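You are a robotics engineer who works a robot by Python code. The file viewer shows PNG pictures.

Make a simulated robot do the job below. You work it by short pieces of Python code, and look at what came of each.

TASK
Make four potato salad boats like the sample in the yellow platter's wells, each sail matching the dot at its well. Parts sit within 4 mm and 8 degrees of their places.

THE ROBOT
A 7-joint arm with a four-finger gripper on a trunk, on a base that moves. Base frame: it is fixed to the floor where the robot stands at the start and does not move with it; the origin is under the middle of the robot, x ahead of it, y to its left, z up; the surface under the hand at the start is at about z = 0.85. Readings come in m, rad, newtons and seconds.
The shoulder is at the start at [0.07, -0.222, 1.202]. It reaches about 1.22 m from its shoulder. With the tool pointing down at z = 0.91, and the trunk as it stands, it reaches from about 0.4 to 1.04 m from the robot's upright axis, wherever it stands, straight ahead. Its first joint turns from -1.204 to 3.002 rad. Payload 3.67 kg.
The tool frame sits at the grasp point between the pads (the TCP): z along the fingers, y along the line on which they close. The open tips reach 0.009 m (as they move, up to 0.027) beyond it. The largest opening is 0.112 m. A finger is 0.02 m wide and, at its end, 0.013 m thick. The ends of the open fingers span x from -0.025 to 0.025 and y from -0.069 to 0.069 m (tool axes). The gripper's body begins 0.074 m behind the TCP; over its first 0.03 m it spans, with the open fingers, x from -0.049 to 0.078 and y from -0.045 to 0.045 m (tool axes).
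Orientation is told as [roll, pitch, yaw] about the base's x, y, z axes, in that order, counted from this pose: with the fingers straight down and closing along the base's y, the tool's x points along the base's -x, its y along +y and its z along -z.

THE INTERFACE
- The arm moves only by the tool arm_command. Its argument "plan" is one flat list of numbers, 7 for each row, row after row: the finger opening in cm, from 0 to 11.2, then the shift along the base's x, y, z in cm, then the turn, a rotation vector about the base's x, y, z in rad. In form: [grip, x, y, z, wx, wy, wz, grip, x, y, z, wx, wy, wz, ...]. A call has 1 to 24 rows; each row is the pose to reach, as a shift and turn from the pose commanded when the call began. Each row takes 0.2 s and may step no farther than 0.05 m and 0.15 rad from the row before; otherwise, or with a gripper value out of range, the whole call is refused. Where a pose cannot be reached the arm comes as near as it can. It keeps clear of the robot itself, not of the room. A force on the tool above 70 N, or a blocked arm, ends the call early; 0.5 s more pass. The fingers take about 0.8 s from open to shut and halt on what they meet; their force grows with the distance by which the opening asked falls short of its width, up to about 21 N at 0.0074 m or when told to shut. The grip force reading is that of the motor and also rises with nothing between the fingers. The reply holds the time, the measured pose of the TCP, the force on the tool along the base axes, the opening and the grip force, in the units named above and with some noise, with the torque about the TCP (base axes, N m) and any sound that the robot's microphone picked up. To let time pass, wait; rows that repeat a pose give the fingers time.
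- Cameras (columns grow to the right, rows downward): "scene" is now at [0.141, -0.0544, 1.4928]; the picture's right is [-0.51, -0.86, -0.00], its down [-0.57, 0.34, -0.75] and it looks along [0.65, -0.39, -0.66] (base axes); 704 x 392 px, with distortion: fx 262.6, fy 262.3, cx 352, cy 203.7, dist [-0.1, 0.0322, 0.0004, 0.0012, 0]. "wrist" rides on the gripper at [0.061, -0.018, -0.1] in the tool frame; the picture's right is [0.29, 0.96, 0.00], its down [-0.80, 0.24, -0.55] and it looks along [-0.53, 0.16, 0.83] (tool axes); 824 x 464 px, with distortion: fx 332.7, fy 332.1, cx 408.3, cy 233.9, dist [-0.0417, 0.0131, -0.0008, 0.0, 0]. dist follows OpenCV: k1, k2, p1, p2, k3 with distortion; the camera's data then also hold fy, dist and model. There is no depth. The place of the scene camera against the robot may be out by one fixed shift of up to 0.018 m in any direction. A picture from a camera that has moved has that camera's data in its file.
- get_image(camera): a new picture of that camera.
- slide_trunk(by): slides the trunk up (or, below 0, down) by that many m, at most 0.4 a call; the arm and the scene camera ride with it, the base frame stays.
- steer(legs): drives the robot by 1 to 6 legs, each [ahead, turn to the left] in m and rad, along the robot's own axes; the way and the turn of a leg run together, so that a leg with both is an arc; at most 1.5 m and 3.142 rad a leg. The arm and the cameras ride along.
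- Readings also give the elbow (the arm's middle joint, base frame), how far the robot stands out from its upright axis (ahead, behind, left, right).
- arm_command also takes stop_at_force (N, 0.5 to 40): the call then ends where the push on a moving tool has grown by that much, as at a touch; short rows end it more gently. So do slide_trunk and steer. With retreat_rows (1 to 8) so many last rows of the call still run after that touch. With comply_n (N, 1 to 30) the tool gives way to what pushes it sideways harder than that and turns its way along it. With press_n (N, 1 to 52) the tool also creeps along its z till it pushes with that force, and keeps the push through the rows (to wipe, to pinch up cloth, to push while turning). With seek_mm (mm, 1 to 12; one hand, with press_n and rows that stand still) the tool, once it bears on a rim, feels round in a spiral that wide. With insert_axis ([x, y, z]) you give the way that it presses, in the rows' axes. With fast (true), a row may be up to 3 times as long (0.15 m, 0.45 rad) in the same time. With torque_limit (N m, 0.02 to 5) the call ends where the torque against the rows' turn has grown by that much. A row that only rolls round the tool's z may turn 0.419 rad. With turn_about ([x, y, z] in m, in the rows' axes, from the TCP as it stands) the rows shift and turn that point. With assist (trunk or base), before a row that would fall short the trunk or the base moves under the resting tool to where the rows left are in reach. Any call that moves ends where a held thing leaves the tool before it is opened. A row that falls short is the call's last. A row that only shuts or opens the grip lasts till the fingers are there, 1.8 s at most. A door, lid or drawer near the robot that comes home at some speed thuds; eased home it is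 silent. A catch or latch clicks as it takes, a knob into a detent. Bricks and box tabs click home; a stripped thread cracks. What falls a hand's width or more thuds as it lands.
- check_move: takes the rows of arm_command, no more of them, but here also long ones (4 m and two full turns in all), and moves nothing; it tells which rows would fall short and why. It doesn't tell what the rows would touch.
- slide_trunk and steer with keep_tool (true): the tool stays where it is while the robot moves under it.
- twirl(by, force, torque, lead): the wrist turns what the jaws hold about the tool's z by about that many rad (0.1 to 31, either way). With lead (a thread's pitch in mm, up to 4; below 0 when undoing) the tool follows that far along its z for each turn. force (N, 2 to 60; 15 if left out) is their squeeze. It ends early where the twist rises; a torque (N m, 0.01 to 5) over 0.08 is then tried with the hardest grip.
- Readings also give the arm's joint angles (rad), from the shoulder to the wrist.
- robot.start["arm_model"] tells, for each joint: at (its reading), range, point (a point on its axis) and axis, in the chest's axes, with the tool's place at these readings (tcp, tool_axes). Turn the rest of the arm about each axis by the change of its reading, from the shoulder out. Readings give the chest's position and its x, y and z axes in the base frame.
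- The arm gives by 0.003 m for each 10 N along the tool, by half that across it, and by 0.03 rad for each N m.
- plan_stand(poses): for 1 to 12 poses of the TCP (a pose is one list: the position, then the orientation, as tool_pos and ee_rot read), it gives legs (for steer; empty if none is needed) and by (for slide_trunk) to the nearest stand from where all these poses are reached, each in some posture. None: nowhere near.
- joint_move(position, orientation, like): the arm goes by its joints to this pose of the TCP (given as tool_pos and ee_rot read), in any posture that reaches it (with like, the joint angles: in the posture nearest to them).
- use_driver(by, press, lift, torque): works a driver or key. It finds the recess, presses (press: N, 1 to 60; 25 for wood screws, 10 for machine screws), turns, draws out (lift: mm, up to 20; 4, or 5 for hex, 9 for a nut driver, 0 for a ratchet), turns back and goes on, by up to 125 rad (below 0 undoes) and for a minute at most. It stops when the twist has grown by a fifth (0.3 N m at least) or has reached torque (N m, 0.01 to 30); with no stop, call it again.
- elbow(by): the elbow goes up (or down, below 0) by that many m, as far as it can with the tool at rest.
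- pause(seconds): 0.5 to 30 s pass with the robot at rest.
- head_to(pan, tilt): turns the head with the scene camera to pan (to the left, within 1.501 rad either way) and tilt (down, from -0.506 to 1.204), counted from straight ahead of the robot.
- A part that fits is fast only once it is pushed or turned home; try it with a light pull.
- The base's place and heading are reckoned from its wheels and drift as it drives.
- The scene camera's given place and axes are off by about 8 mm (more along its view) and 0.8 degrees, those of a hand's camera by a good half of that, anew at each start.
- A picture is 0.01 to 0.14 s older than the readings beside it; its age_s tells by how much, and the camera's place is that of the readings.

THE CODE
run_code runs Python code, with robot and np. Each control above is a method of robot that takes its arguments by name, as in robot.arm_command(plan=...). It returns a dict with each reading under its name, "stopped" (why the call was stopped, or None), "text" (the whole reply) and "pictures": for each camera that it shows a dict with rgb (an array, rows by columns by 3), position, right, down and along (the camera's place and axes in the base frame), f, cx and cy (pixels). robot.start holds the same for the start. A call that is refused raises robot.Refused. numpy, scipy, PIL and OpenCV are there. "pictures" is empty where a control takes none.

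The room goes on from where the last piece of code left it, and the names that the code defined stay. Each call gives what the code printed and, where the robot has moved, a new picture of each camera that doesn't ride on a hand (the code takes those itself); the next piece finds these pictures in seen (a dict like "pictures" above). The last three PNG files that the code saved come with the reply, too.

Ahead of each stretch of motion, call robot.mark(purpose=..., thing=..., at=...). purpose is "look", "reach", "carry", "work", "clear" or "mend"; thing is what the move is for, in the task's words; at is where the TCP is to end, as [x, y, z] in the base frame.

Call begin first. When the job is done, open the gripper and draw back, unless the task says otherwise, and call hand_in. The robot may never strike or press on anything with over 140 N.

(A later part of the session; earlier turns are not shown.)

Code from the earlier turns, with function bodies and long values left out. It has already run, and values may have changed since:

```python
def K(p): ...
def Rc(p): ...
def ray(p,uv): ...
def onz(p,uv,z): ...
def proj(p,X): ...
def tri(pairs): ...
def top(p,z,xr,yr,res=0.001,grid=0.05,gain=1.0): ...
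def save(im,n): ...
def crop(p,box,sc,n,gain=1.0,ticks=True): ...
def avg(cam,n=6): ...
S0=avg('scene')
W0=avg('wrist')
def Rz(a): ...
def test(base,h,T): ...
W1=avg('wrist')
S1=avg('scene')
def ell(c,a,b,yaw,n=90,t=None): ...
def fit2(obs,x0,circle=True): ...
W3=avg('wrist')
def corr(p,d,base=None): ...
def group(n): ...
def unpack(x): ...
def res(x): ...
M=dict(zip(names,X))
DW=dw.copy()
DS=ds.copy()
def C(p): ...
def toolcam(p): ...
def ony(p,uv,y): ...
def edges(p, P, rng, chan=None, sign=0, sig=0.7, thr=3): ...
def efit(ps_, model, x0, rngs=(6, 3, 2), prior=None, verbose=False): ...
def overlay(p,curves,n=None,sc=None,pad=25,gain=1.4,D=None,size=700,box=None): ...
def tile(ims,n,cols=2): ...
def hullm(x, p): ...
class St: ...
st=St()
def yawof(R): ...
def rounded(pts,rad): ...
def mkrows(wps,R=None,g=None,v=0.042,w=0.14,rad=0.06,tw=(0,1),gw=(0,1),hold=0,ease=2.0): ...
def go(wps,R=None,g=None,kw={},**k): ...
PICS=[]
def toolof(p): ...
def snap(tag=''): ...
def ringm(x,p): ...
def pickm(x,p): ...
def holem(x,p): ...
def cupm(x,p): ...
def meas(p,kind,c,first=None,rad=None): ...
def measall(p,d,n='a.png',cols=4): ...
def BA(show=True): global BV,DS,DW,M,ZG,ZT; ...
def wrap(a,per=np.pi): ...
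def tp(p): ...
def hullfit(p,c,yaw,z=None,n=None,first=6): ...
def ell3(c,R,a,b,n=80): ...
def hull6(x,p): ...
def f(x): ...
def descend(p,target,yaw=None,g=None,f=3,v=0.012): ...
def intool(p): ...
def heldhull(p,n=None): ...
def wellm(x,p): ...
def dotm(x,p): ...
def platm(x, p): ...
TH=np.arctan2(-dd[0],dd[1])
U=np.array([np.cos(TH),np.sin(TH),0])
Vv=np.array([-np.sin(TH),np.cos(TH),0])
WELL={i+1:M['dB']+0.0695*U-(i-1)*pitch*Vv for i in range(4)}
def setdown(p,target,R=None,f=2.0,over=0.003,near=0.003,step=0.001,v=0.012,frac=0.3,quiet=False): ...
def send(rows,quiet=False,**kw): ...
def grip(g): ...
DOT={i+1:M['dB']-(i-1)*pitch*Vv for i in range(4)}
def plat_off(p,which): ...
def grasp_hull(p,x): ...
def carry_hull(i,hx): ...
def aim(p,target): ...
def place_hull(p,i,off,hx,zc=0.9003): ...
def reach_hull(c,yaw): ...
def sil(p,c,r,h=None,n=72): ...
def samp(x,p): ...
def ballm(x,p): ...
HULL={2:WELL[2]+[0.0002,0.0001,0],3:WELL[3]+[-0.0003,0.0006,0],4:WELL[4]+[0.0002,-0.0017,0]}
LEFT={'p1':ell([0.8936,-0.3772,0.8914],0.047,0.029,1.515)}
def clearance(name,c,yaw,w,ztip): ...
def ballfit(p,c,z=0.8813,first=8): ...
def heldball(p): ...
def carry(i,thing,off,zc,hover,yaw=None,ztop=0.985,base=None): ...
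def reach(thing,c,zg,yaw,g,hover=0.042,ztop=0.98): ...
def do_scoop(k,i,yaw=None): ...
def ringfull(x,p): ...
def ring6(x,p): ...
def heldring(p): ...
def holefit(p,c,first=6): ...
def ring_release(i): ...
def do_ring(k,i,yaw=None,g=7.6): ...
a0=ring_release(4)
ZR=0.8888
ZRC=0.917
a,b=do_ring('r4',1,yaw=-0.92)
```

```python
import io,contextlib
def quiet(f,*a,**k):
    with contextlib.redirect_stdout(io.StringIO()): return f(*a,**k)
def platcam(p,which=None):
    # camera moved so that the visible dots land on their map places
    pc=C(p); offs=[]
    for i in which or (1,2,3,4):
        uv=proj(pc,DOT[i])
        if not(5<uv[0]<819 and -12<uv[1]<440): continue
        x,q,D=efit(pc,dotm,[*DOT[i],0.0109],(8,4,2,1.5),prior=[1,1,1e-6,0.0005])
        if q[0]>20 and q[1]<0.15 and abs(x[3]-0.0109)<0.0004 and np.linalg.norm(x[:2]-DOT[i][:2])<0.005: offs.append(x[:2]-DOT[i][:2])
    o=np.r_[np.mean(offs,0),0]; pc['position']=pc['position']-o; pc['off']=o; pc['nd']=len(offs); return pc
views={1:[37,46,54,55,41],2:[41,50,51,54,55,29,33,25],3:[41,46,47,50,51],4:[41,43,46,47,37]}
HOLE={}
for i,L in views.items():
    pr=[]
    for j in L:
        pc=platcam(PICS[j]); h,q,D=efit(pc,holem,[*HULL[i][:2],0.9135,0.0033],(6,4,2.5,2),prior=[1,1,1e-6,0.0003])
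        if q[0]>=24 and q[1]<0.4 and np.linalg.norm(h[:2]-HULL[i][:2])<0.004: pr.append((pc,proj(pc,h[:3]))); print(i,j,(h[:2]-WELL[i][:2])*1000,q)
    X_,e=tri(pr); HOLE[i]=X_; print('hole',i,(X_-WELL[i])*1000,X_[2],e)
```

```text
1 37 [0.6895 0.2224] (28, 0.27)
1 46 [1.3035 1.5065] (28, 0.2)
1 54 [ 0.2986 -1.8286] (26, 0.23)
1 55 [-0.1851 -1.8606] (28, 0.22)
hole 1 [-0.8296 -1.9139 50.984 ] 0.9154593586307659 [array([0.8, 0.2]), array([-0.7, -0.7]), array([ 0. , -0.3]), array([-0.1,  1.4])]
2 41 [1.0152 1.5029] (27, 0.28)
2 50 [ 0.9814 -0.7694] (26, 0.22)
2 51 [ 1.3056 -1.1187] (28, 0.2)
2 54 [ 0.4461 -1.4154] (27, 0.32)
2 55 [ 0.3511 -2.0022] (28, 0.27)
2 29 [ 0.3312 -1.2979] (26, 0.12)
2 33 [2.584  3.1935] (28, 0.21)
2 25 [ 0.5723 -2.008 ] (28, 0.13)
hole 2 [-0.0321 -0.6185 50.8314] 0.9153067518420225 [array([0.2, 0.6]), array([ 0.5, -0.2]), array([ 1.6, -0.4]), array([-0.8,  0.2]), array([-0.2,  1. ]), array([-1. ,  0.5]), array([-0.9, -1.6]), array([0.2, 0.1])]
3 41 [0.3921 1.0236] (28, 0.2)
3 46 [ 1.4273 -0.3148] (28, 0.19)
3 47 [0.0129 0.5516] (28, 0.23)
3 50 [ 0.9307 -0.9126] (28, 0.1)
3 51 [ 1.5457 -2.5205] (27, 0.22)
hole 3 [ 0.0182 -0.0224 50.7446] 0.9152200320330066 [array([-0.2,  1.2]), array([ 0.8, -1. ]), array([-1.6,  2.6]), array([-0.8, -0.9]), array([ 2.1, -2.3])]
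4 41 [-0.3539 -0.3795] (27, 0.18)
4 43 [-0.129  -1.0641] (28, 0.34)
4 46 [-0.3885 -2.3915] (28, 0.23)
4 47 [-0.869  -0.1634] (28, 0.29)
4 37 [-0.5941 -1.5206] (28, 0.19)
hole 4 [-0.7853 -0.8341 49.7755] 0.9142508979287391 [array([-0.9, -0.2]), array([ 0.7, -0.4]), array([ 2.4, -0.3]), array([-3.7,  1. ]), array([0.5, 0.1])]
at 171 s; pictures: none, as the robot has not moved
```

```python
ZH=0.915; ZK=0.892; ZKC=ZK+0.0535
def pick2(x,p): return [(ell(x[:3],x[3],x[3],0,60),[0.5,.8,-0.8],-1,None),(ell(x[:3],x[4],x[4],0,30),[0.5,.8,-0.8],1,None)]
def pickfit(p,c,first=8,freez=False):
    x,q,D=efit(p,pick2,[*c,0.0143,0.0039],(first,4,2.5,2),prior=[1,1,0.003 if freez else 1e-6,0.00005 if freez else 0.0005,0.0003]); print('pickle',x,q)
    return x,q,overlay(p,[c_[0] for c_ in pick2(x,p)],D=D[0],size=550,pad=25,gain=1.8)
def fetch_pickle(k,i):
    c=M[k]; cl=clearance(k,c,TH,0.054,0.863); assert cl[0]>0.01
    p=reach('pickle slice',c,ZK,TH,5.4,hover=0.036,ztop=0.985); x,q,a=pickfit(C(p),c)
    assert np.linalg.norm(x[:2]-c[:2])<0.005 and q[1]<0.3
    r=descend(p,[x[0],x[1],ZK]); assert not r['stopped']
    r=grip(2.65); assert 0.028<r['grip_width']<0.033; LEFT.pop(k)
    p=snap('held'); hx,q,b=pickfit(intool(p),[0,0,0.872-ZK],freez=True)
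    p=carry(i,'pickle slice',hx,ZKC,0.014,ztop=0.995,base=HOLE[i]); hx,q,c_=pickfit(intool(p),hx[:3],first=4,freez=True)
    tile([a,b,c_],'b.png',3); return p,hx
p,hx=fetch_pickle('kA',3); pc=platcam(p); print(pc['off'],pc['nd'])
```

```text
t 173.3 n 10 cmd [ 0.8107 -0.4765  0.928 ] -0.242 got [0.8116, -0.4785, 0.9281] [-0.001, 0.0, -0.241] F [0.5, -0.2, -1.0] w 0.0534 0.1  []
pic 56 pickle slice hover tool from cam [ 0.8107 -0.4772  0.9263] [-0.0003  0.0001 -0.2428]
pickle [ 0.8107 -0.4762  0.8718  0.0144  0.004 ] (95, 0.07)
t 175.3 n 5 cmd [ 0.8107 -0.4755  0.892 ] -0.242 got [0.811, -0.4766, 0.8919] [-0.001, -0.001, -0.24] F [1.0, 0.3, -0.5] w 0.0534 0.0  []
t 175.8 n 1 cmd [ 0.8107 -0.4755  0.892 ] -0.242 got [0.811, -0.4769, 0.8917] [-0.001, -0.001, -0.24] F [-0.3, -0.1, -0.5] w 0.0301 5.5  []
pic 57 held tool from cam [ 0.8118 -0.4766  0.8916] [-0.0002 -0.0006 -0.2424]
pickle [ 0.     -0.0002 -0.0179  0.0143  0.004 ] (95, 0.11)
t 178.6 n 12 cmd [ 0.5772 -0.6138  0.9595] -0.242 got [0.5768, -0.6152, 0.9588] [-0.001, 0.001, -0.24] F [-0.7, 0.0, 0.2] w 0.0296 7.6  []
pic 58 pickle slice over 3 tool from cam [ 0.5762 -0.6159  0.9589] [ 0.0002  0.0002 -0.2437]
pickle [ 0.0002 -0.0001 -0.0185  0.0143  0.004 ] (85, 0.14)
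[ 0.0005 -0.0002  0.    ] 3
at 179 s; pictures: scene, a.png, b.png
```

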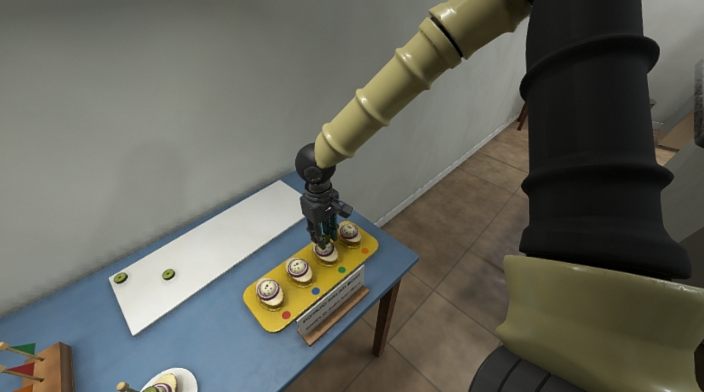

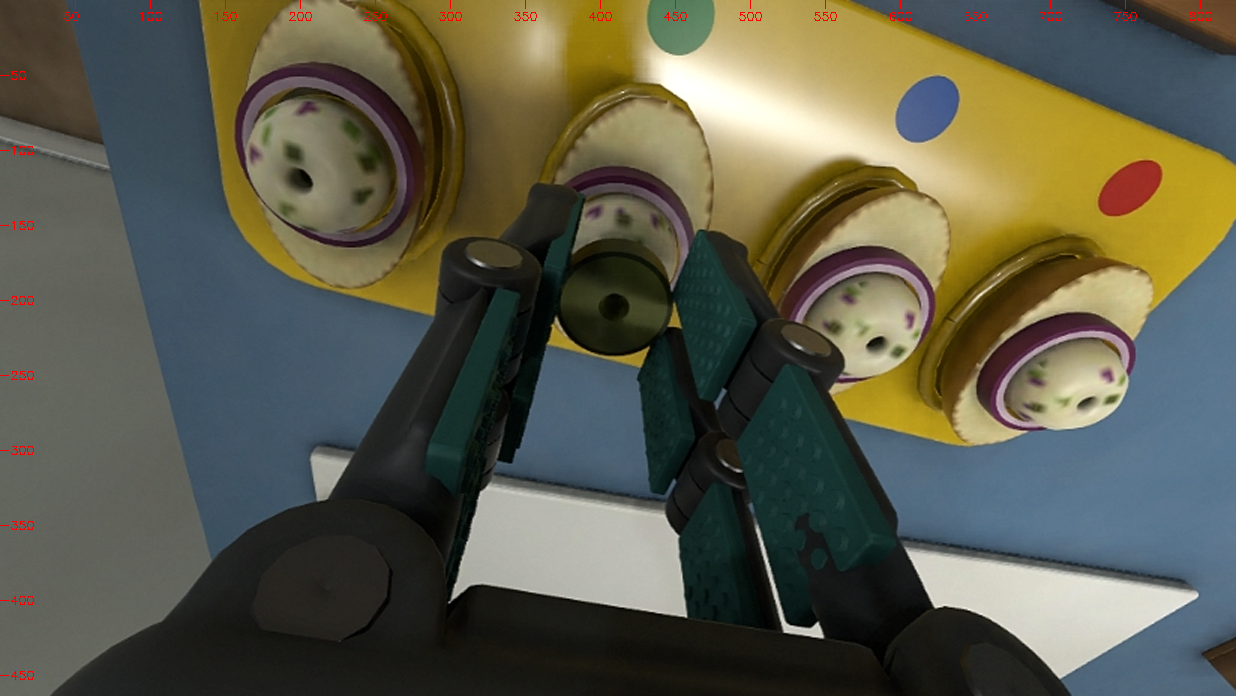

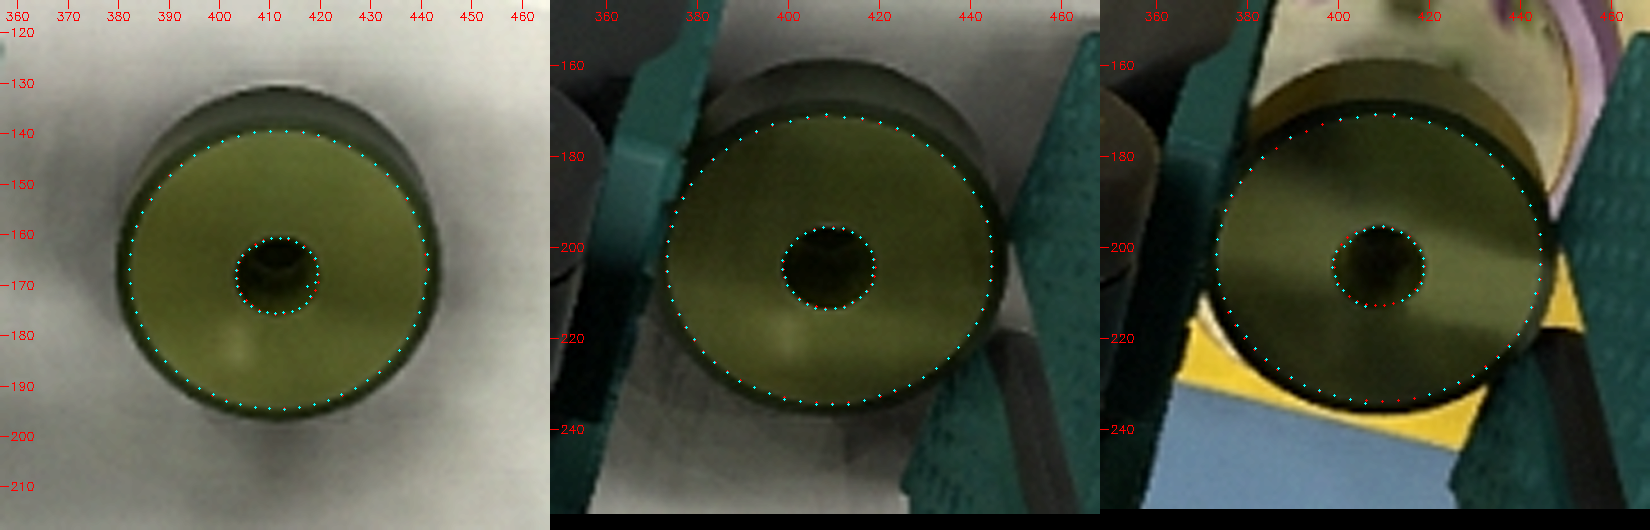

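```python
def pickle_down(p,hx,i):
    pc=platcam(p,[j for j in (i-1,i) if j>0]); t,Rt=tp(p); tg=HOLE[i]+pc['off']-Rt@[hx[0],hx[1],0]; tg[2]=ZKC
    r=setdown(p,tg,near=0.002,over=0.005,frac=0.3,v=0.005,f=1.8)
    p=snap('pickle down %d'%i); pc=platcam(p,[j for j in (i-1,i) if j>0]); hx,q,a=pickfit(intool(p),hx[:3],first=4,freez=True); t,Rt=tp(p)
    e=t+Rt@hx[:3]-pc['off']-HOLE[i]; print('pickle - hole',e*1000); return r,p,e
r,p,e=pickle_down(p,hx,3); crop(p,(300,50,520,290),3.5,'b.png',1.8);
```

```text
t 181.0 n 11 cmd [ 0.5784 -0.6121  0.9427] -0.242 got [0.5772, -0.6123, 0.9427] [0.001, -0.001, -0.24] F [0.0, 0.3, 1.3] w 0.0296 7.4 STOP:stopped in row 10: the force on the tool changed by as much  []
pic 59 pickle down 3 tool from cam [ 0.578  -0.6132  0.9426] [ 0.0011  0.0003 -0.2397]
pickle [ 0.0002 -0.0002 -0.0184  0.0143  0.004 ] (83, 0.15)
pickle - hole [0.6318 1.5175 8.9806]
at 181 s; pictures: scene, b.png
```

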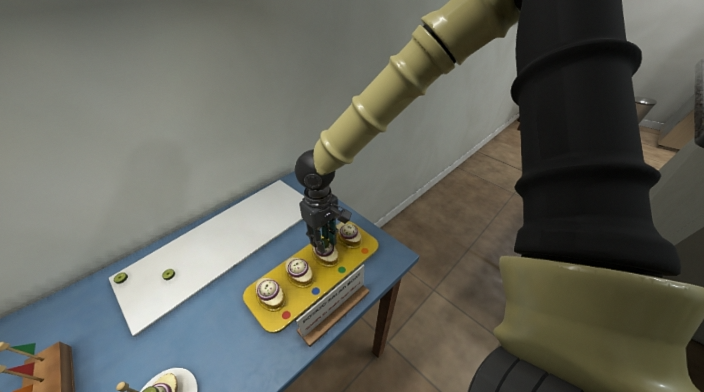

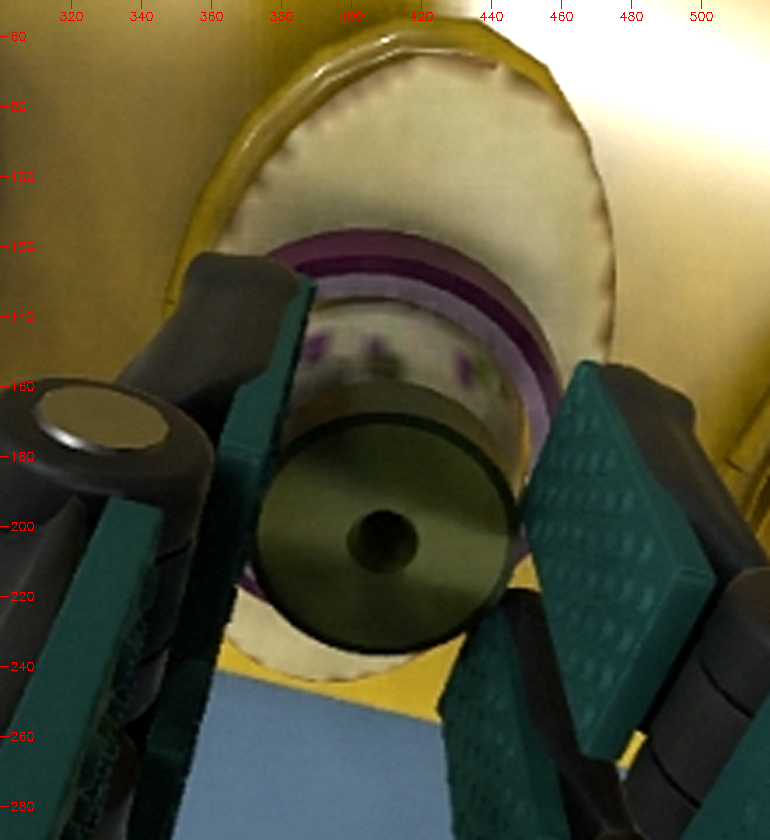

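```python
def plat_err(j,i):
    p=PICS[j]; pc=platcam(p,[k for k in (i-1,i) if k>0]); t,Rt=tp(p)
    return (t-pc['off']-p['cmd'][0])*1000
prs=[(6,7,2),(12,13,3),(16,17,4),(20,21,2),(25,26,1),(29,30,1),(33,34,4),(37,38,3),(41,42,4),(46,47,3),(50,51,2),(54,55,1),(58,59,3)]
E=[]
for a,b,i in prs:
    ea,eb=plat_err(a,i),plat_err(b,i); d=(PICS[b]['cmd'][0]-PICS[a]['cmd'][0])*1000; E.append(np.r_[ea,eb,d]); print(i,ea.round(1),eb.round(1),d.round(1))
E=np.array(E); print(E.mean(0).round(2),E.std(0).round(2),(E[:,3:6]-E[:,:3]).std(0).round(2))
```

```text
2 [-0.4 -0.6 -0.2] [-0.3 -0.7 -0.4] [  4.7  -1.8 -33.8]
3 [-0.1 -1.6  0.5] [-0.5 -1.4  0.8] [ -0.    1.5 -38.3]
4 [-0.5  1.4  1.3] [-0.4 -0.4 -0.5] [  0.6  -1.3 -36.2]
2 [-0.4 -1.1 -0.1] [-0.2 -1.1 -1. ] [  0.7   0.5 -30.1]
1 [-0.1 -0.5 -0.7] [-1.  -1.3 -0. ] [  0.    0.6 -37.7]
1 [-0.9 -1.8 -0.3] [-1.  -1.2 -0.4] [  0.9   1.8 -31.5]
4 [ 0.5 -0.1  1.6] [1.1 0.4 0.5] [ -0.2   0.2 -32.1]
3 [-0.7  0.   1.2] [ 0.1 -1.6  0.4] [  0.6   0.3 -30.2]
4 [ 1.3 -0.8 -1.2] [ 0.4 -0.6  0.6] [ -1.8   2.  -36. ]
3 [-1.8  0.5  0.1] [-1.1  0.4 -1.5] [  3.1  -1.  -35.7]
2 [-1.5 -0.5 -0.2] [-0.5 -0.4 -0.3] [  2.1  -0.1 -32.2]
1 [-1.1 -2.8 -1.8] [-0.  -1.9 -1.6] [  1.6   2.4 -33.8]
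3 [-1.4 -1.7 -0.6] [-0.8 -0.2 -0.1] [  1.2   1.7 -16.8]
[ -0.54  -0.74  -0.03  -0.32  -0.75  -0.28   1.03   0.51 -32.64] [0.81 1.04 0.95 0.6  0.68 0.71 1.55 1.29 5.25] [0.63 0.87 0.96]
at 181 s; pictures: none, as the robot has not moved
```

```python
PICK={}
EB=np.array([-0.00032,-0.00075,0]); EA=np.array([-0.00054,-0.00074,0])
def aim_plat(p,i,target):
    # target: tool position in the platter's map frame -> command, trusting half of this picture's landing error
    pc=platcam(p,[k for k in (i-1,i) if k>0]); t,Rt=tp(p); e=t-pc['off']-p['cmd'][0]
    g=np.array(target)-(EB+0.55*(e-EA)); g[2]=target[2]; return g
def setdown_cmd(gp,R=None,f=2.0,over=0.003,near=0.003,step=0.001,v=0.012,frac=0.3):
    d=st.p[2]-gp[2]-near
    rows=mkrows([[gp[0],gp[1],st.p[2]-frac*d],gp+[0,0,near]],R,v=v,tw=(0,.5),rad=0.005,ease=1.0)
    ext=[rows[-1]+[0,0,0,-100*step*(i+1),0,0,0] for i in range(int(round((near+over)/step)))]
    return send(np.vstack([rows]+ext),stop_at_force=f)
def pickle_down(p,hx,i):
    t,Rt=tp(p); tg=HOLE[i]-Rt@[hx[0],hx[1],0]; tg[2]=ZKC
    r=setdown_cmd(aim_plat(p,i,tg),near=0.002,over=0.004,frac=0.3,v=0.005,f=1.8)
    p=snap('pickle down %d'%i); pc=platcam(p,[j for j in (i-1,i) if j>0]); hx,q,a=pickfit(intool(p),hx[:3],first=4,freez=True); t,Rt=tp(p)
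    e=t+Rt@hx[:3]-pc['off']-HOLE[i]; print('pickle - hole',e*1000); return r,p,e
def pickle_release(i):
    robot.mark(purpose='clear',thing='pickle slice',at=[st.p[0],st.p[1],0.985])
    grip(5.0); p=snap('pickle released %d'%i); pc=platcam(p,[j for j in (i-1,i) if j>0])
    x,q,a=pickfit(pc,[*HOLE[i][:2],0.9243]); PICK[i]=x[:3]; print('pickle - hole',(x[:3]-HOLE[i])*1000)
    return crop(p,(300,50,520,290),2.5,None,1.8)
ZKC=0.9432
a=pickle_release(3)
p,hx=fetch_pickle('kD',4); r,p,e=pickle_down(p,hx,4)
assert r['stopped'] and np.linalg.norm(e[:2])<0.0018
b=pickle_release(4); tile([a,b],'c.png')
```

```text
t 181.6 n 1 cmd [ 0.5784 -0.6121  0.9427] -0.242 got [0.5781, -0.6127, 0.9427] [0.001, 0.001, -0.24] F [-0.4, 0.1, -0.3] w 0.05 0.1  []
pic 60 pickle released 3 tool from cam [ 0.5785 -0.6133  0.9434] [ 0.003  -0.0013 -0.2422]
pickle [ 0.5782 -0.6131  0.9243  0.0145  0.004 ] (92, 0.09)
pickle - hole [1.025  0.8996 9.08  ]
t 184.1 n 10 cmd [ 0.7691 -0.7672  0.928 ] -0.242 got [0.7686, -0.7692, 0.9275] [0.001, 0.0, -0.239] F [0.3, 0.5, -0.7] w 0.0541 0.1  []
pic 61 pickle slice hover tool from cam [ 0.7703 -0.7699  0.9257] [-0.0006 -0.0009 -0.2421]
pickle [ 0.7696 -0.7678  0.8718  0.0143  0.004 ] (92, 0.08)
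t 186.1 n 5 cmd [ 0.7684 -0.765   0.892 ] -0.242 got [0.768, -0.7663, 0.8936] [0.001, 0.0, -0.239] F [0.0, 0.0, 0.0] w 0.0541 0.0  []
t 187.4 n 1 cmd [ 0.7684 -0.765   0.892 ] -0.242 got [0.7685, -0.7663, 0.8931] [0.001, 0.0, -0.239] F [1.5, 0.3, 0.4] w 0.0301 8.0  []
pic 62 held tool from cam [ 0.7668 -0.7651  0.8923] [-0.0023  0.0002 -0.2405]
pickle [ 0.0003 -0.0004 -0.0199  0.0143  0.004 ] (87, 0.1)
t 190.7 n 11 cmd [ 0.5537 -0.7051  0.9572] -0.242 got [0.5556, -0.7042, 0.9581] [0.001, 0.0, -0.239] F [-1.1, 0.5, -0.4] w 0.0301 8.2  []
pic 63 pickle slice over 4 tool from cam [ 0.5567 -0.706   0.9569] [-0.     -0.0012 -0.2416]
pickle [ 0.0007 -0.0003 -0.0207  0.0143  0.004 ] (76, 0.18)
t 192.5 n 10 cmd [ 0.5525 -0.7048  0.945 ] -0.242 got [0.5525, -0.7062, 0.945] [0.003, 0.0, -0.239] F [-0.6, -0.3, 1.3] w 0.0301 8.2 STOP:stopped in row 7: the force on the tool changed by as much a []
pic 64 pickle down 4 tool from cam [ 0.5526 -0.7062  0.9451] [-0.0003 -0.0015 -0.2396]
pickle [ 0.0006 -0.0004 -0.0204  0.0143  0.004 ] (76, 0.12)
pickle - hole [-0.5577  0.4206 10.3847]
t 193.3 n 1 cmd [ 0.5525 -0.7048  0.945 ] -0.242 got [0.5527, -0.7059, 0.9452] [0.003, 0.0, -0.239] F [-0.2, 0.6, -0.3] w 0.0498 0.0  []
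pic 65 pickle released 4 tool from cam [ 0.5529 -0.7058  0.9453] [-0.0003 -0.0014 -0.2396]
pickle [ 0.5537 -0.7051  0.9243  0.0145  0.004 ] (91, 0.09)
pickle - hole [-0.2113  0.4881 10.0491]
at 193 s; pictures: scene, a.png, b.png, c.png
```

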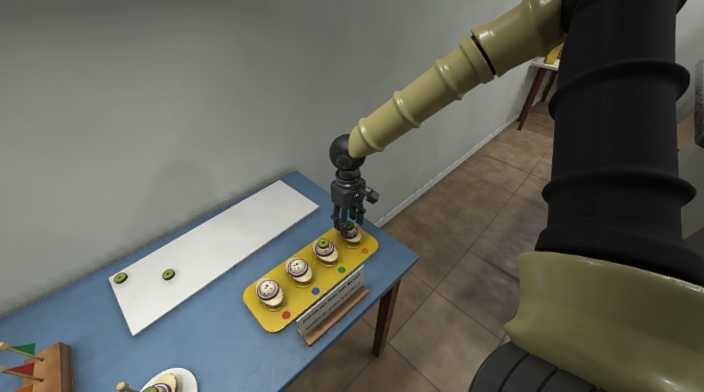

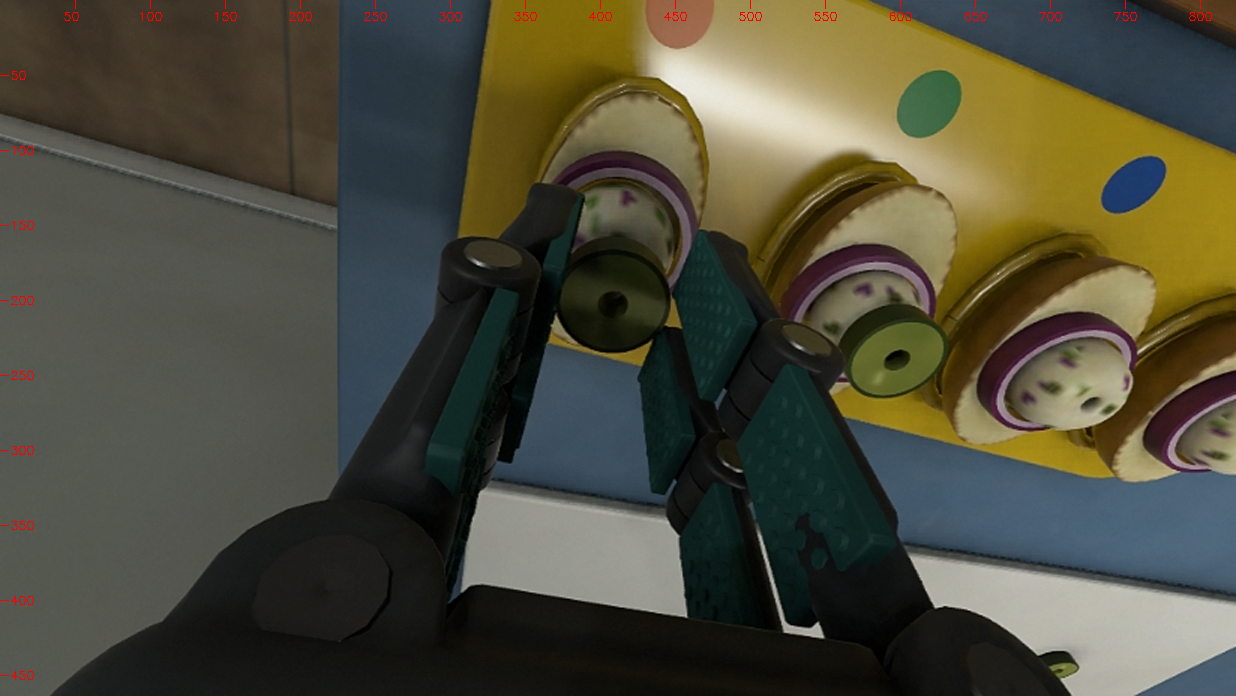

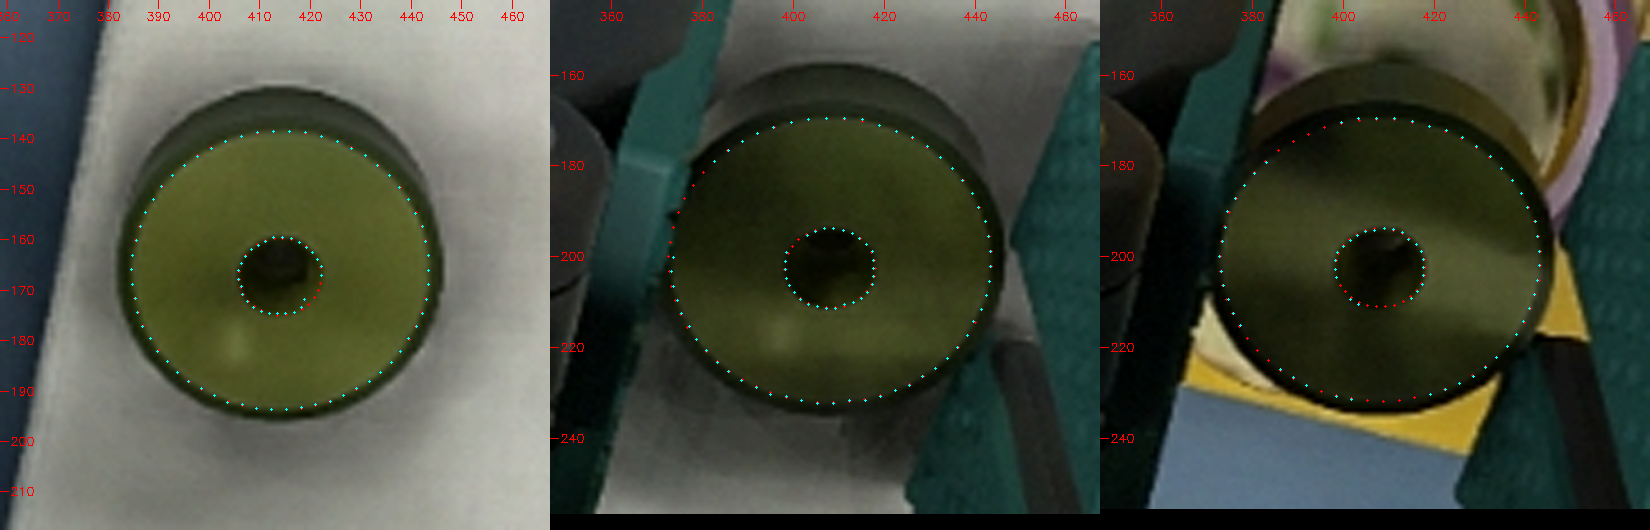

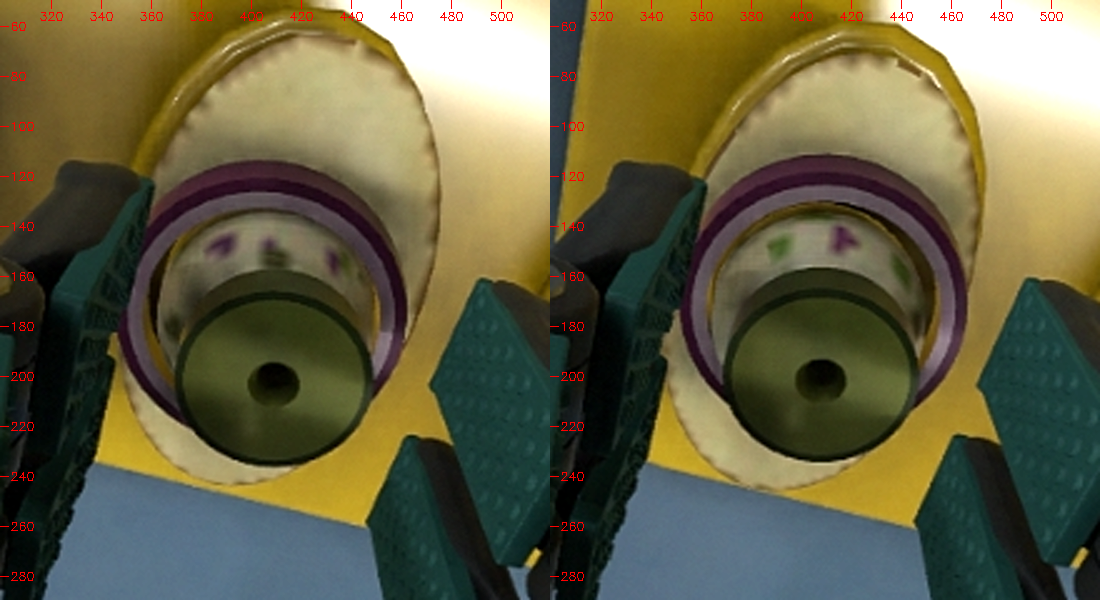

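```python
def fetch_pickle(k,i):
    c=M[k]; cl=clearance(k,c,TH,0.054,0.863); assert cl[0]>0.01
    p=reach('pickle slice',c,ZK,TH,5.4,hover=0.036,ztop=1.0); x,q,a=pickfit(C(p),c)
    assert np.linalg.norm(x[:2]-c[:2])<0.005 and q[1]<0.3
    r=descend(p,[x[0],x[1],ZK]); assert not r['stopped']
    r=grip(2.65); assert 0.028<r['grip_width']<0.033; LEFT.pop(k)
    p=snap('held'); hx,q,b=pickfit(intool(p),[0,0,0.872-ZK],freez=True)
    p=carry(i,'pickle slice',hx,ZKC,0.015,ztop=0.998,base=HOLE[i]); hx,q,c_=pickfit(intool(p),hx[:3],first=4,freez=True)
    tile([a,b,c_],'b.png',3); return p,hx
ZKC=0.944
p,hx=fetch_pickle('kB',2); r,p,e=pickle_down(p,hx,2)
assert r['stopped'] and np.linalg.norm(e[:2])<0.0018
b=pickle_release(2); save(b,'b.png')
```

```text
t 197.4 n 18 cmd [ 0.9145 -0.319   0.928 ] -0.242 got [0.9153, -0.3192, 0.9282] [0.001, 0.002, -0.239] F [0.1, 0.2, -0.5] w 0.0536 0.1  []
pic 66 pickle slice hover tool from cam [ 0.9156 -0.3196  0.9285] [-0.0016 -0.001  -0.2409]
pickle [ 0.9165 -0.3206  0.8719  0.0146  0.004 ] (91, 0.07)
t 199.5 n 5 cmd [ 0.9154 -0.32    0.892 ] -0.242 got [0.9163, -0.3214, 0.8919] [0.001, 0.002, -0.239] F [0.5, -0.2, 0.3] w 0.0536 0.1  []
t 200.1 n 1 cmd [ 0.9154 -0.32    0.892 ] -0.242 got [0.9171, -0.3202, 0.8912] [0.001, 0.002, -0.239] F [0.2, -0.9, 0.1] w 0.0296 6.5  []
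pic 67 held tool from cam [ 0.9153 -0.3206  0.892 ] [-0.0005  0.0004 -0.2401]
pickle [-0.0005 -0.0001 -0.019   0.0143  0.004 ] (95, 0.12)
t 203.5 n 15 cmd [ 0.6    -0.5238  0.959 ] -0.242 got [0.6003, -0.5229, 0.9589] [-0.003, 0.001, -0.241] F [-0.6, -0.1, -0.1] w 0.0296 7.9  []
pic 68 pickle slice over 2 tool from cam [ 0.5991 -0.523   0.9588] [-0.0008  0.0013 -0.2411]
pickle [-0.0002 -0.     -0.0196  0.0143  0.004 ] (80, 0.15)
t 205.9 n 10 cmd [ 0.6    -0.5235  0.9439] -0.242 got [0.6, -0.5241, 0.9439] [0.0, -0.001, -0.238] F [0.2, -0.1, 2.0] w 0.0296 7.9 STOP:stopped in row 9: the force on the tool changed by as much a []
pic 69 pickle down 2 tool from cam [ 0.6011 -0.5229  0.9436] [-0.0012  0.0004 -0.2417]
pickle [-0.0002 -0.     -0.0195  0.0143  0.004 ] (85, 0.13)
pickle - hole [ 1.0241 -0.1067  8.7243]
t 206.8 n 1 cmd [ 0.6    -0.5235  0.9439] -0.242 got [0.5999, -0.5245, 0.9437] [0.0, -0.001, -0.238] F [-0.1, 0.6, 0.1] w 0.0504 0.1  []
pic 70 pickle released 2 tool from cam [ 0.601  -0.5234  0.9434] [-0.0007  0.0005 -0.2418]
pickle [ 0.6004 -0.5241  0.9243  0.0144  0.004 ] (90, 0.11)
pickle - hole [ 0.8851 -0.3479  8.9932]
at 207 s; pictures: scene, a.png, b.png
```

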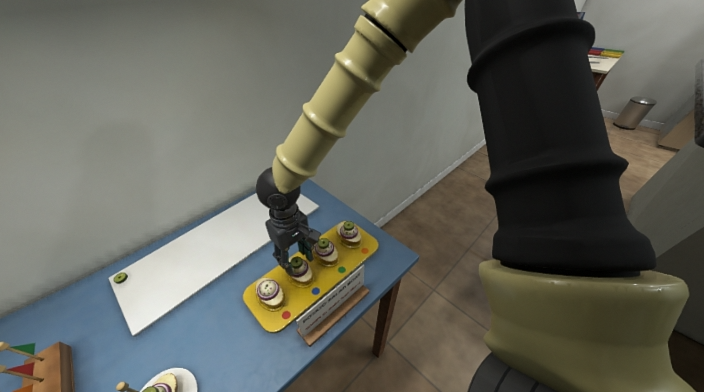

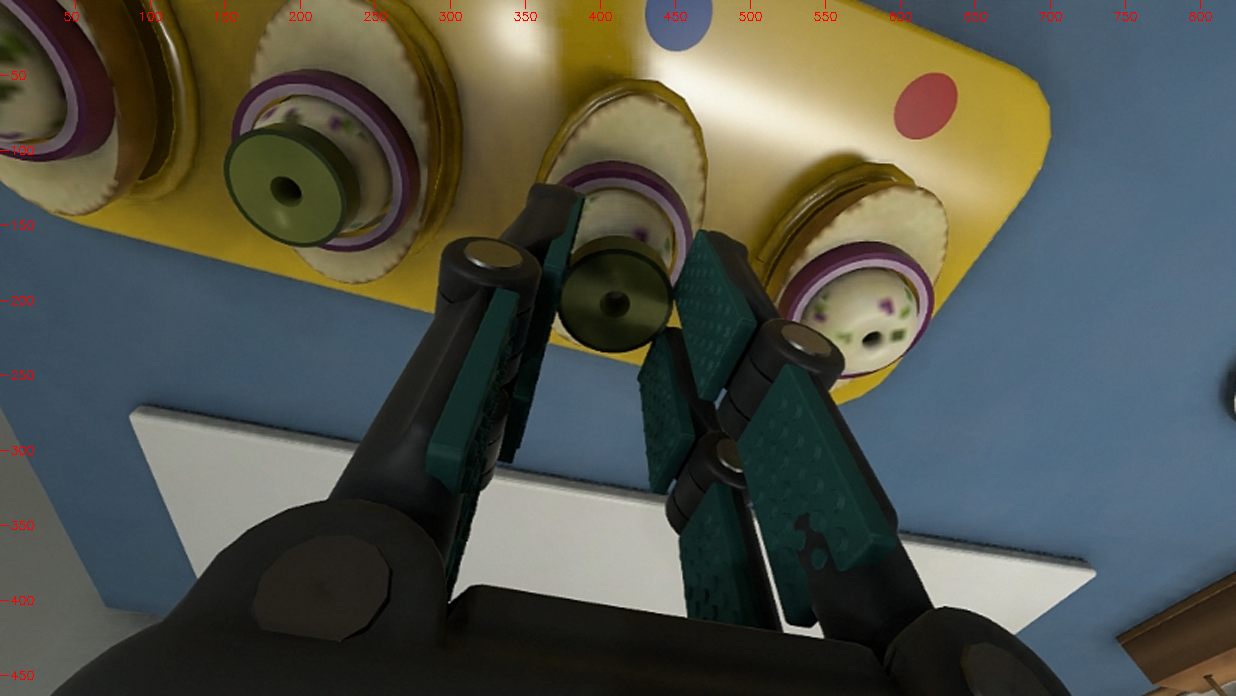

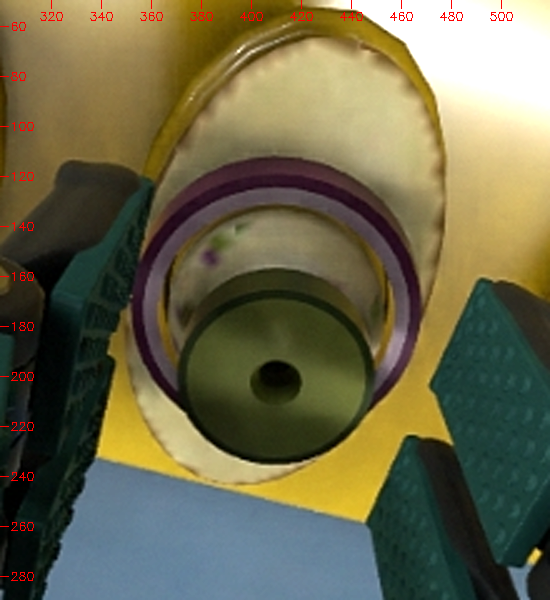

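```python
p,hx=fetch_pickle('kC',1); r,p,e=pickle_down(p,hx,1)
assert r['stopped'] and np.linalg.norm(e[:2])<0.0018
b=pickle_release(1); save(b,'b.png')
crop(PICS[71],(0,0,824,464),1.8,'c.png',1.5);
```

```text
t 211.5 n 18 cmd [ 1.0246 -0.2338  0.928 ] -0.242 got [1.0262, -0.233, 0.9269] [-0.001, -0.003, -0.238] F [-0.3, -0.6, -0.6] w 0.0535 0.0  []
pic 71 pickle slice hover tool from cam [ 1.0259 -0.2337  0.9275] [-0.0011 -0.0022 -0.2422]
pickle [ 1.0262 -0.2344  0.8719  0.0147  0.0041] (95, 0.09)
t 213.3 n 5 cmd [ 1.0249 -0.2344  0.892 ] -0.242 got [1.0238, -0.2353, 0.8914] [-0.001, -0.003, -0.238] F [-0.2, 0.3, -0.1] w 0.0535 0.0  []
t 213.9 n 1 cmd [ 1.0249 -0.2344  0.892 ] -0.242 got [1.0236, -0.2355, 0.8915] [-0.001, -0.003, -0.238] F [-0.5, 0.4, -1.0] w 0.0291 4.6  []
pic 72 held tool from cam [ 1.0253 -0.2352  0.8914] [-0.0021 -0.0031 -0.2418]
pickle [-0.0001 -0.0003 -0.0172  0.0143  0.0041] (95, 0.1)
t 217.9 n 17 cmd [ 0.6213 -0.434   0.959 ] -0.242 got [0.6209, -0.4347, 0.9571] [0.0, -0.003, -0.238] F [0.4, 0.6, 0.1] w 0.0291 5.6  []
pic 73 pickle slice over 1 tool from cam [ 0.6228 -0.434   0.9577] [ 0.0001 -0.0027 -0.2394]
pickle [ 0.0003 -0.0001 -0.0179  0.0143  0.004 ] (74, 0.22)
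t 220.2 n 10 cmd [ 0.6209 -0.4326  0.9415] -0.242 got [0.6212, -0.4335, 0.9415] [0.0, -0.003, -0.238] F [0.3, 0.8, 0.5] w 0.0291 5.9 STOP:stopped in row 9: the force on the tool changed by as much a []
pic 74 pickle down 1 tool from cam [ 0.6223 -0.4337  0.9422] [ 0.0002 -0.0021 -0.2407]
pickle [ 0.0002 -0.0002 -0.0178  0.0143  0.004 ] (78, 0.17)
pickle - hole [-0.5911 -0.2005  8.9881]
t 220.8 n 1 cmd [ 0.6209 -0.4326  0.9415] -0.242 got [0.6212, -0.4338, 0.9413] [0.0, -0.003, -0.238] F [-0.4, 0.5, -0.2] w 0.0496 0.1  []
pic 75 pickle released 1 tool from cam [ 0.6224 -0.434   0.942 ] [ 0.0006 -0.002  -0.2408]
pickle [ 0.6206 -0.4346  0.9243  0.0144  0.004 ] (90, 0.09)
pickle - hole [-0.5024 -0.2863  8.8406]
at 221 s; pictures: scene, a.png, b.png, c.png
```

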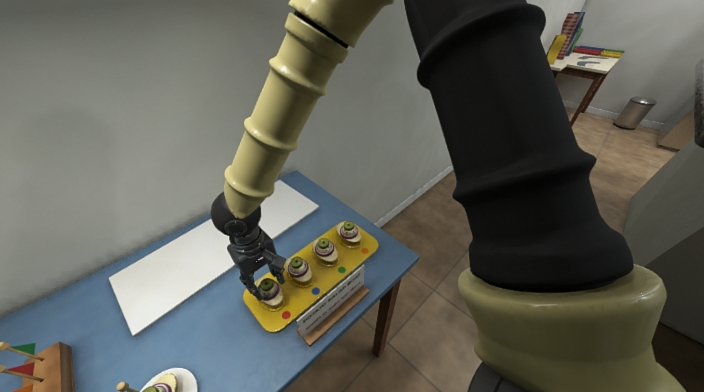

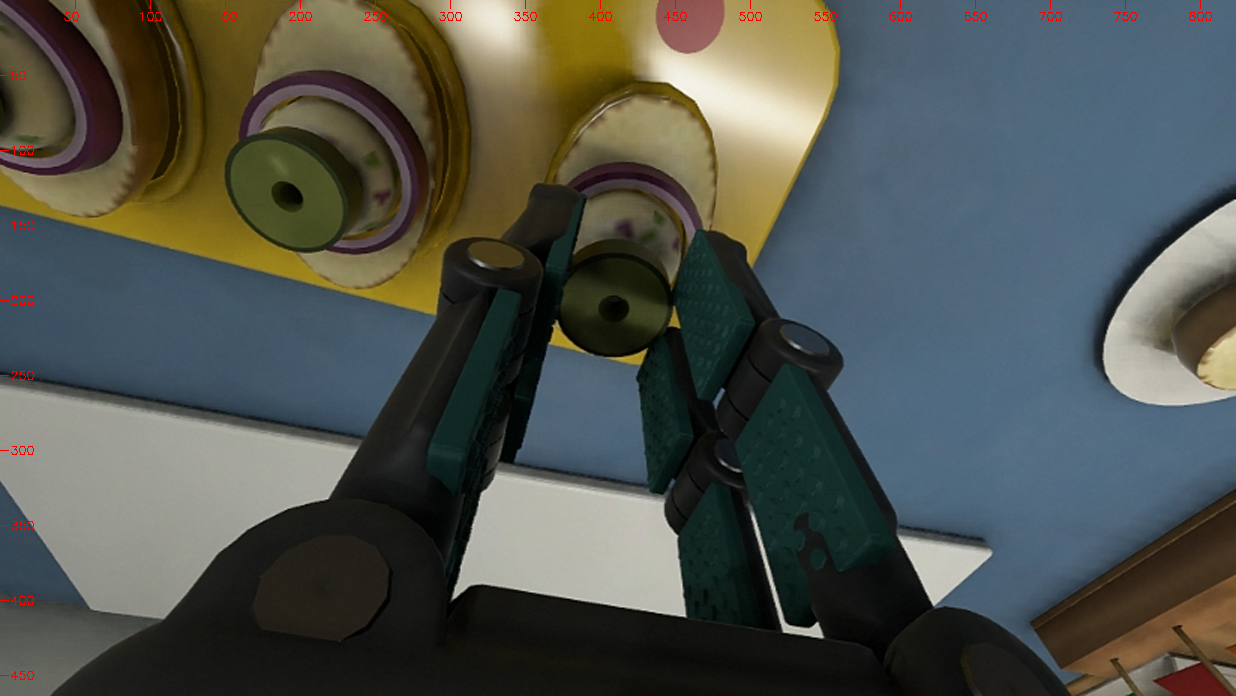

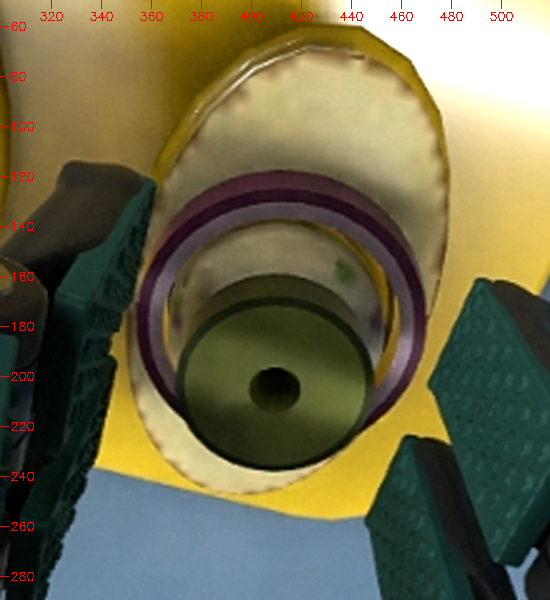

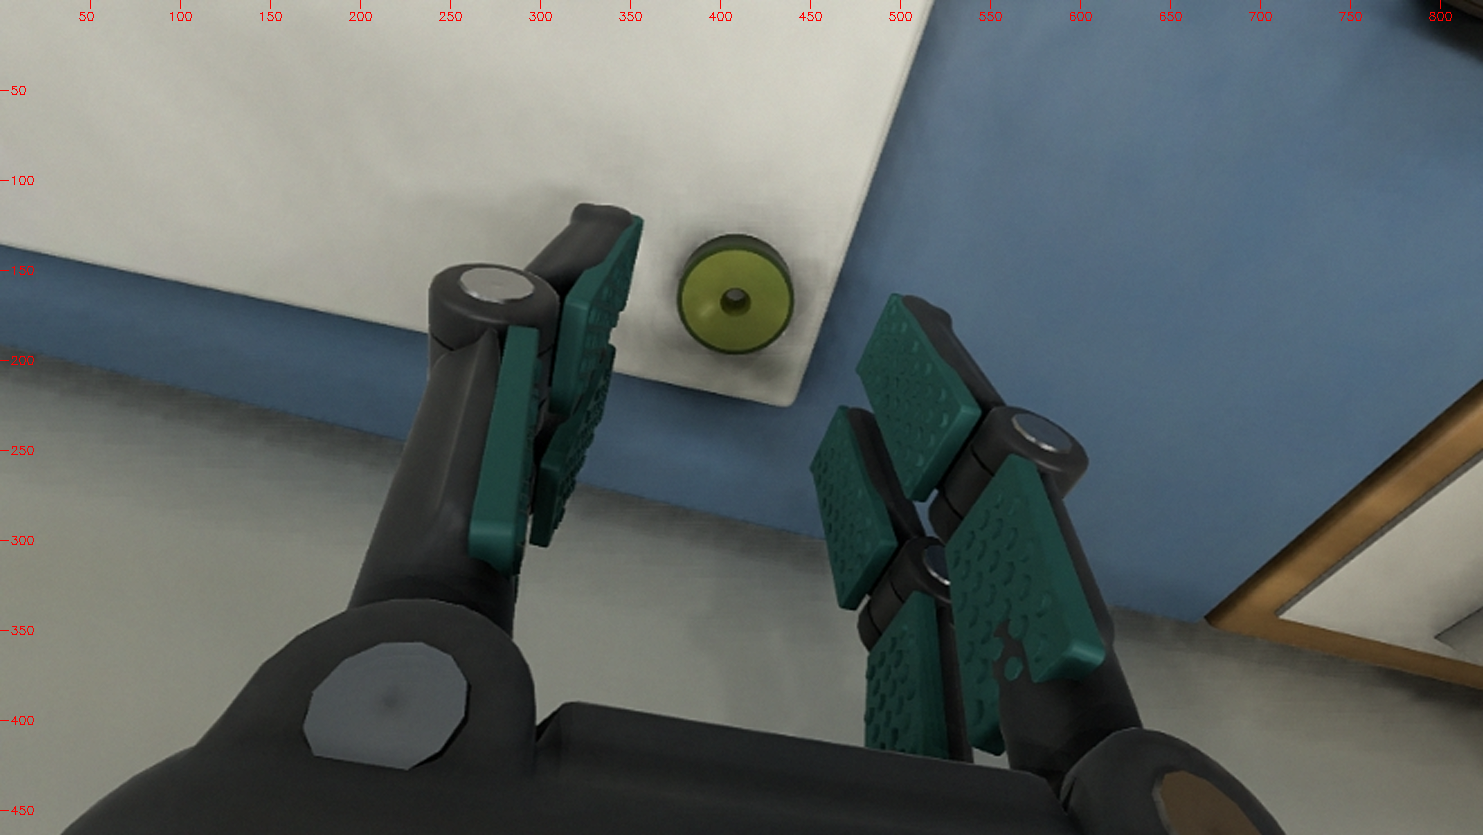

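```python
crop(W0,(120,0,245,110),9,'a.png',1.5)
crop(W3,(680,60,824,270),5,'b.png',2.0)
crop(W0,(240,170,360,350),6,'c.png',1.6)
W0c=corr(W0,DW,BV['0']); W1c=corr(W1,DW,BV['1']); S0c=corr(S0,DS,BV['0']); S1c=corr(S1,DS,BV['1'])
Xs,e=tri([(W0c,(173.7,107)),(S0c,(273.4,234)),(S1c,(177.7,274))]); print(Xs,e,np.degrees(np.arctan2(*(Xs-M['head'])[1::-1])),np.linalg.norm((Xs-M['head'])[:2]),np.degrees(-1.1019+np.pi/2))
for k in 'BORG': print(k,M['h'+k],M['t'+k],(M['t'+k]-M['h'+k])@np.c_[U,Vv])
```

```text
[ 0.6765 -0.1259  0.9277] [array([ 0.5, -0.3]), array([0.1, 0.1]), array([-0.1, -0.2])] 22.935744774639737 0.036540912537166674 26.86578055453458
B [ 0.777  -0.0137  0.8893] [ 0.782  -0.0154  0.9767] [ 0.0052 -0.0005]
O [ 0.8278 -0.0264  0.8893] [ 0.8313 -0.0273  0.9767] [ 0.0036 -0.0001]
R [ 0.8758 -0.0384  0.8893] [ 0.8807 -0.0399  0.9767] [ 0.0051 -0.0003]
G [ 0.9247 -0.0501  0.8894] [ 0.9287 -0.0519  0.9767] [ 0.0044 -0.0007]
at 221 s; pictures: a.png, b.png, c.png
```

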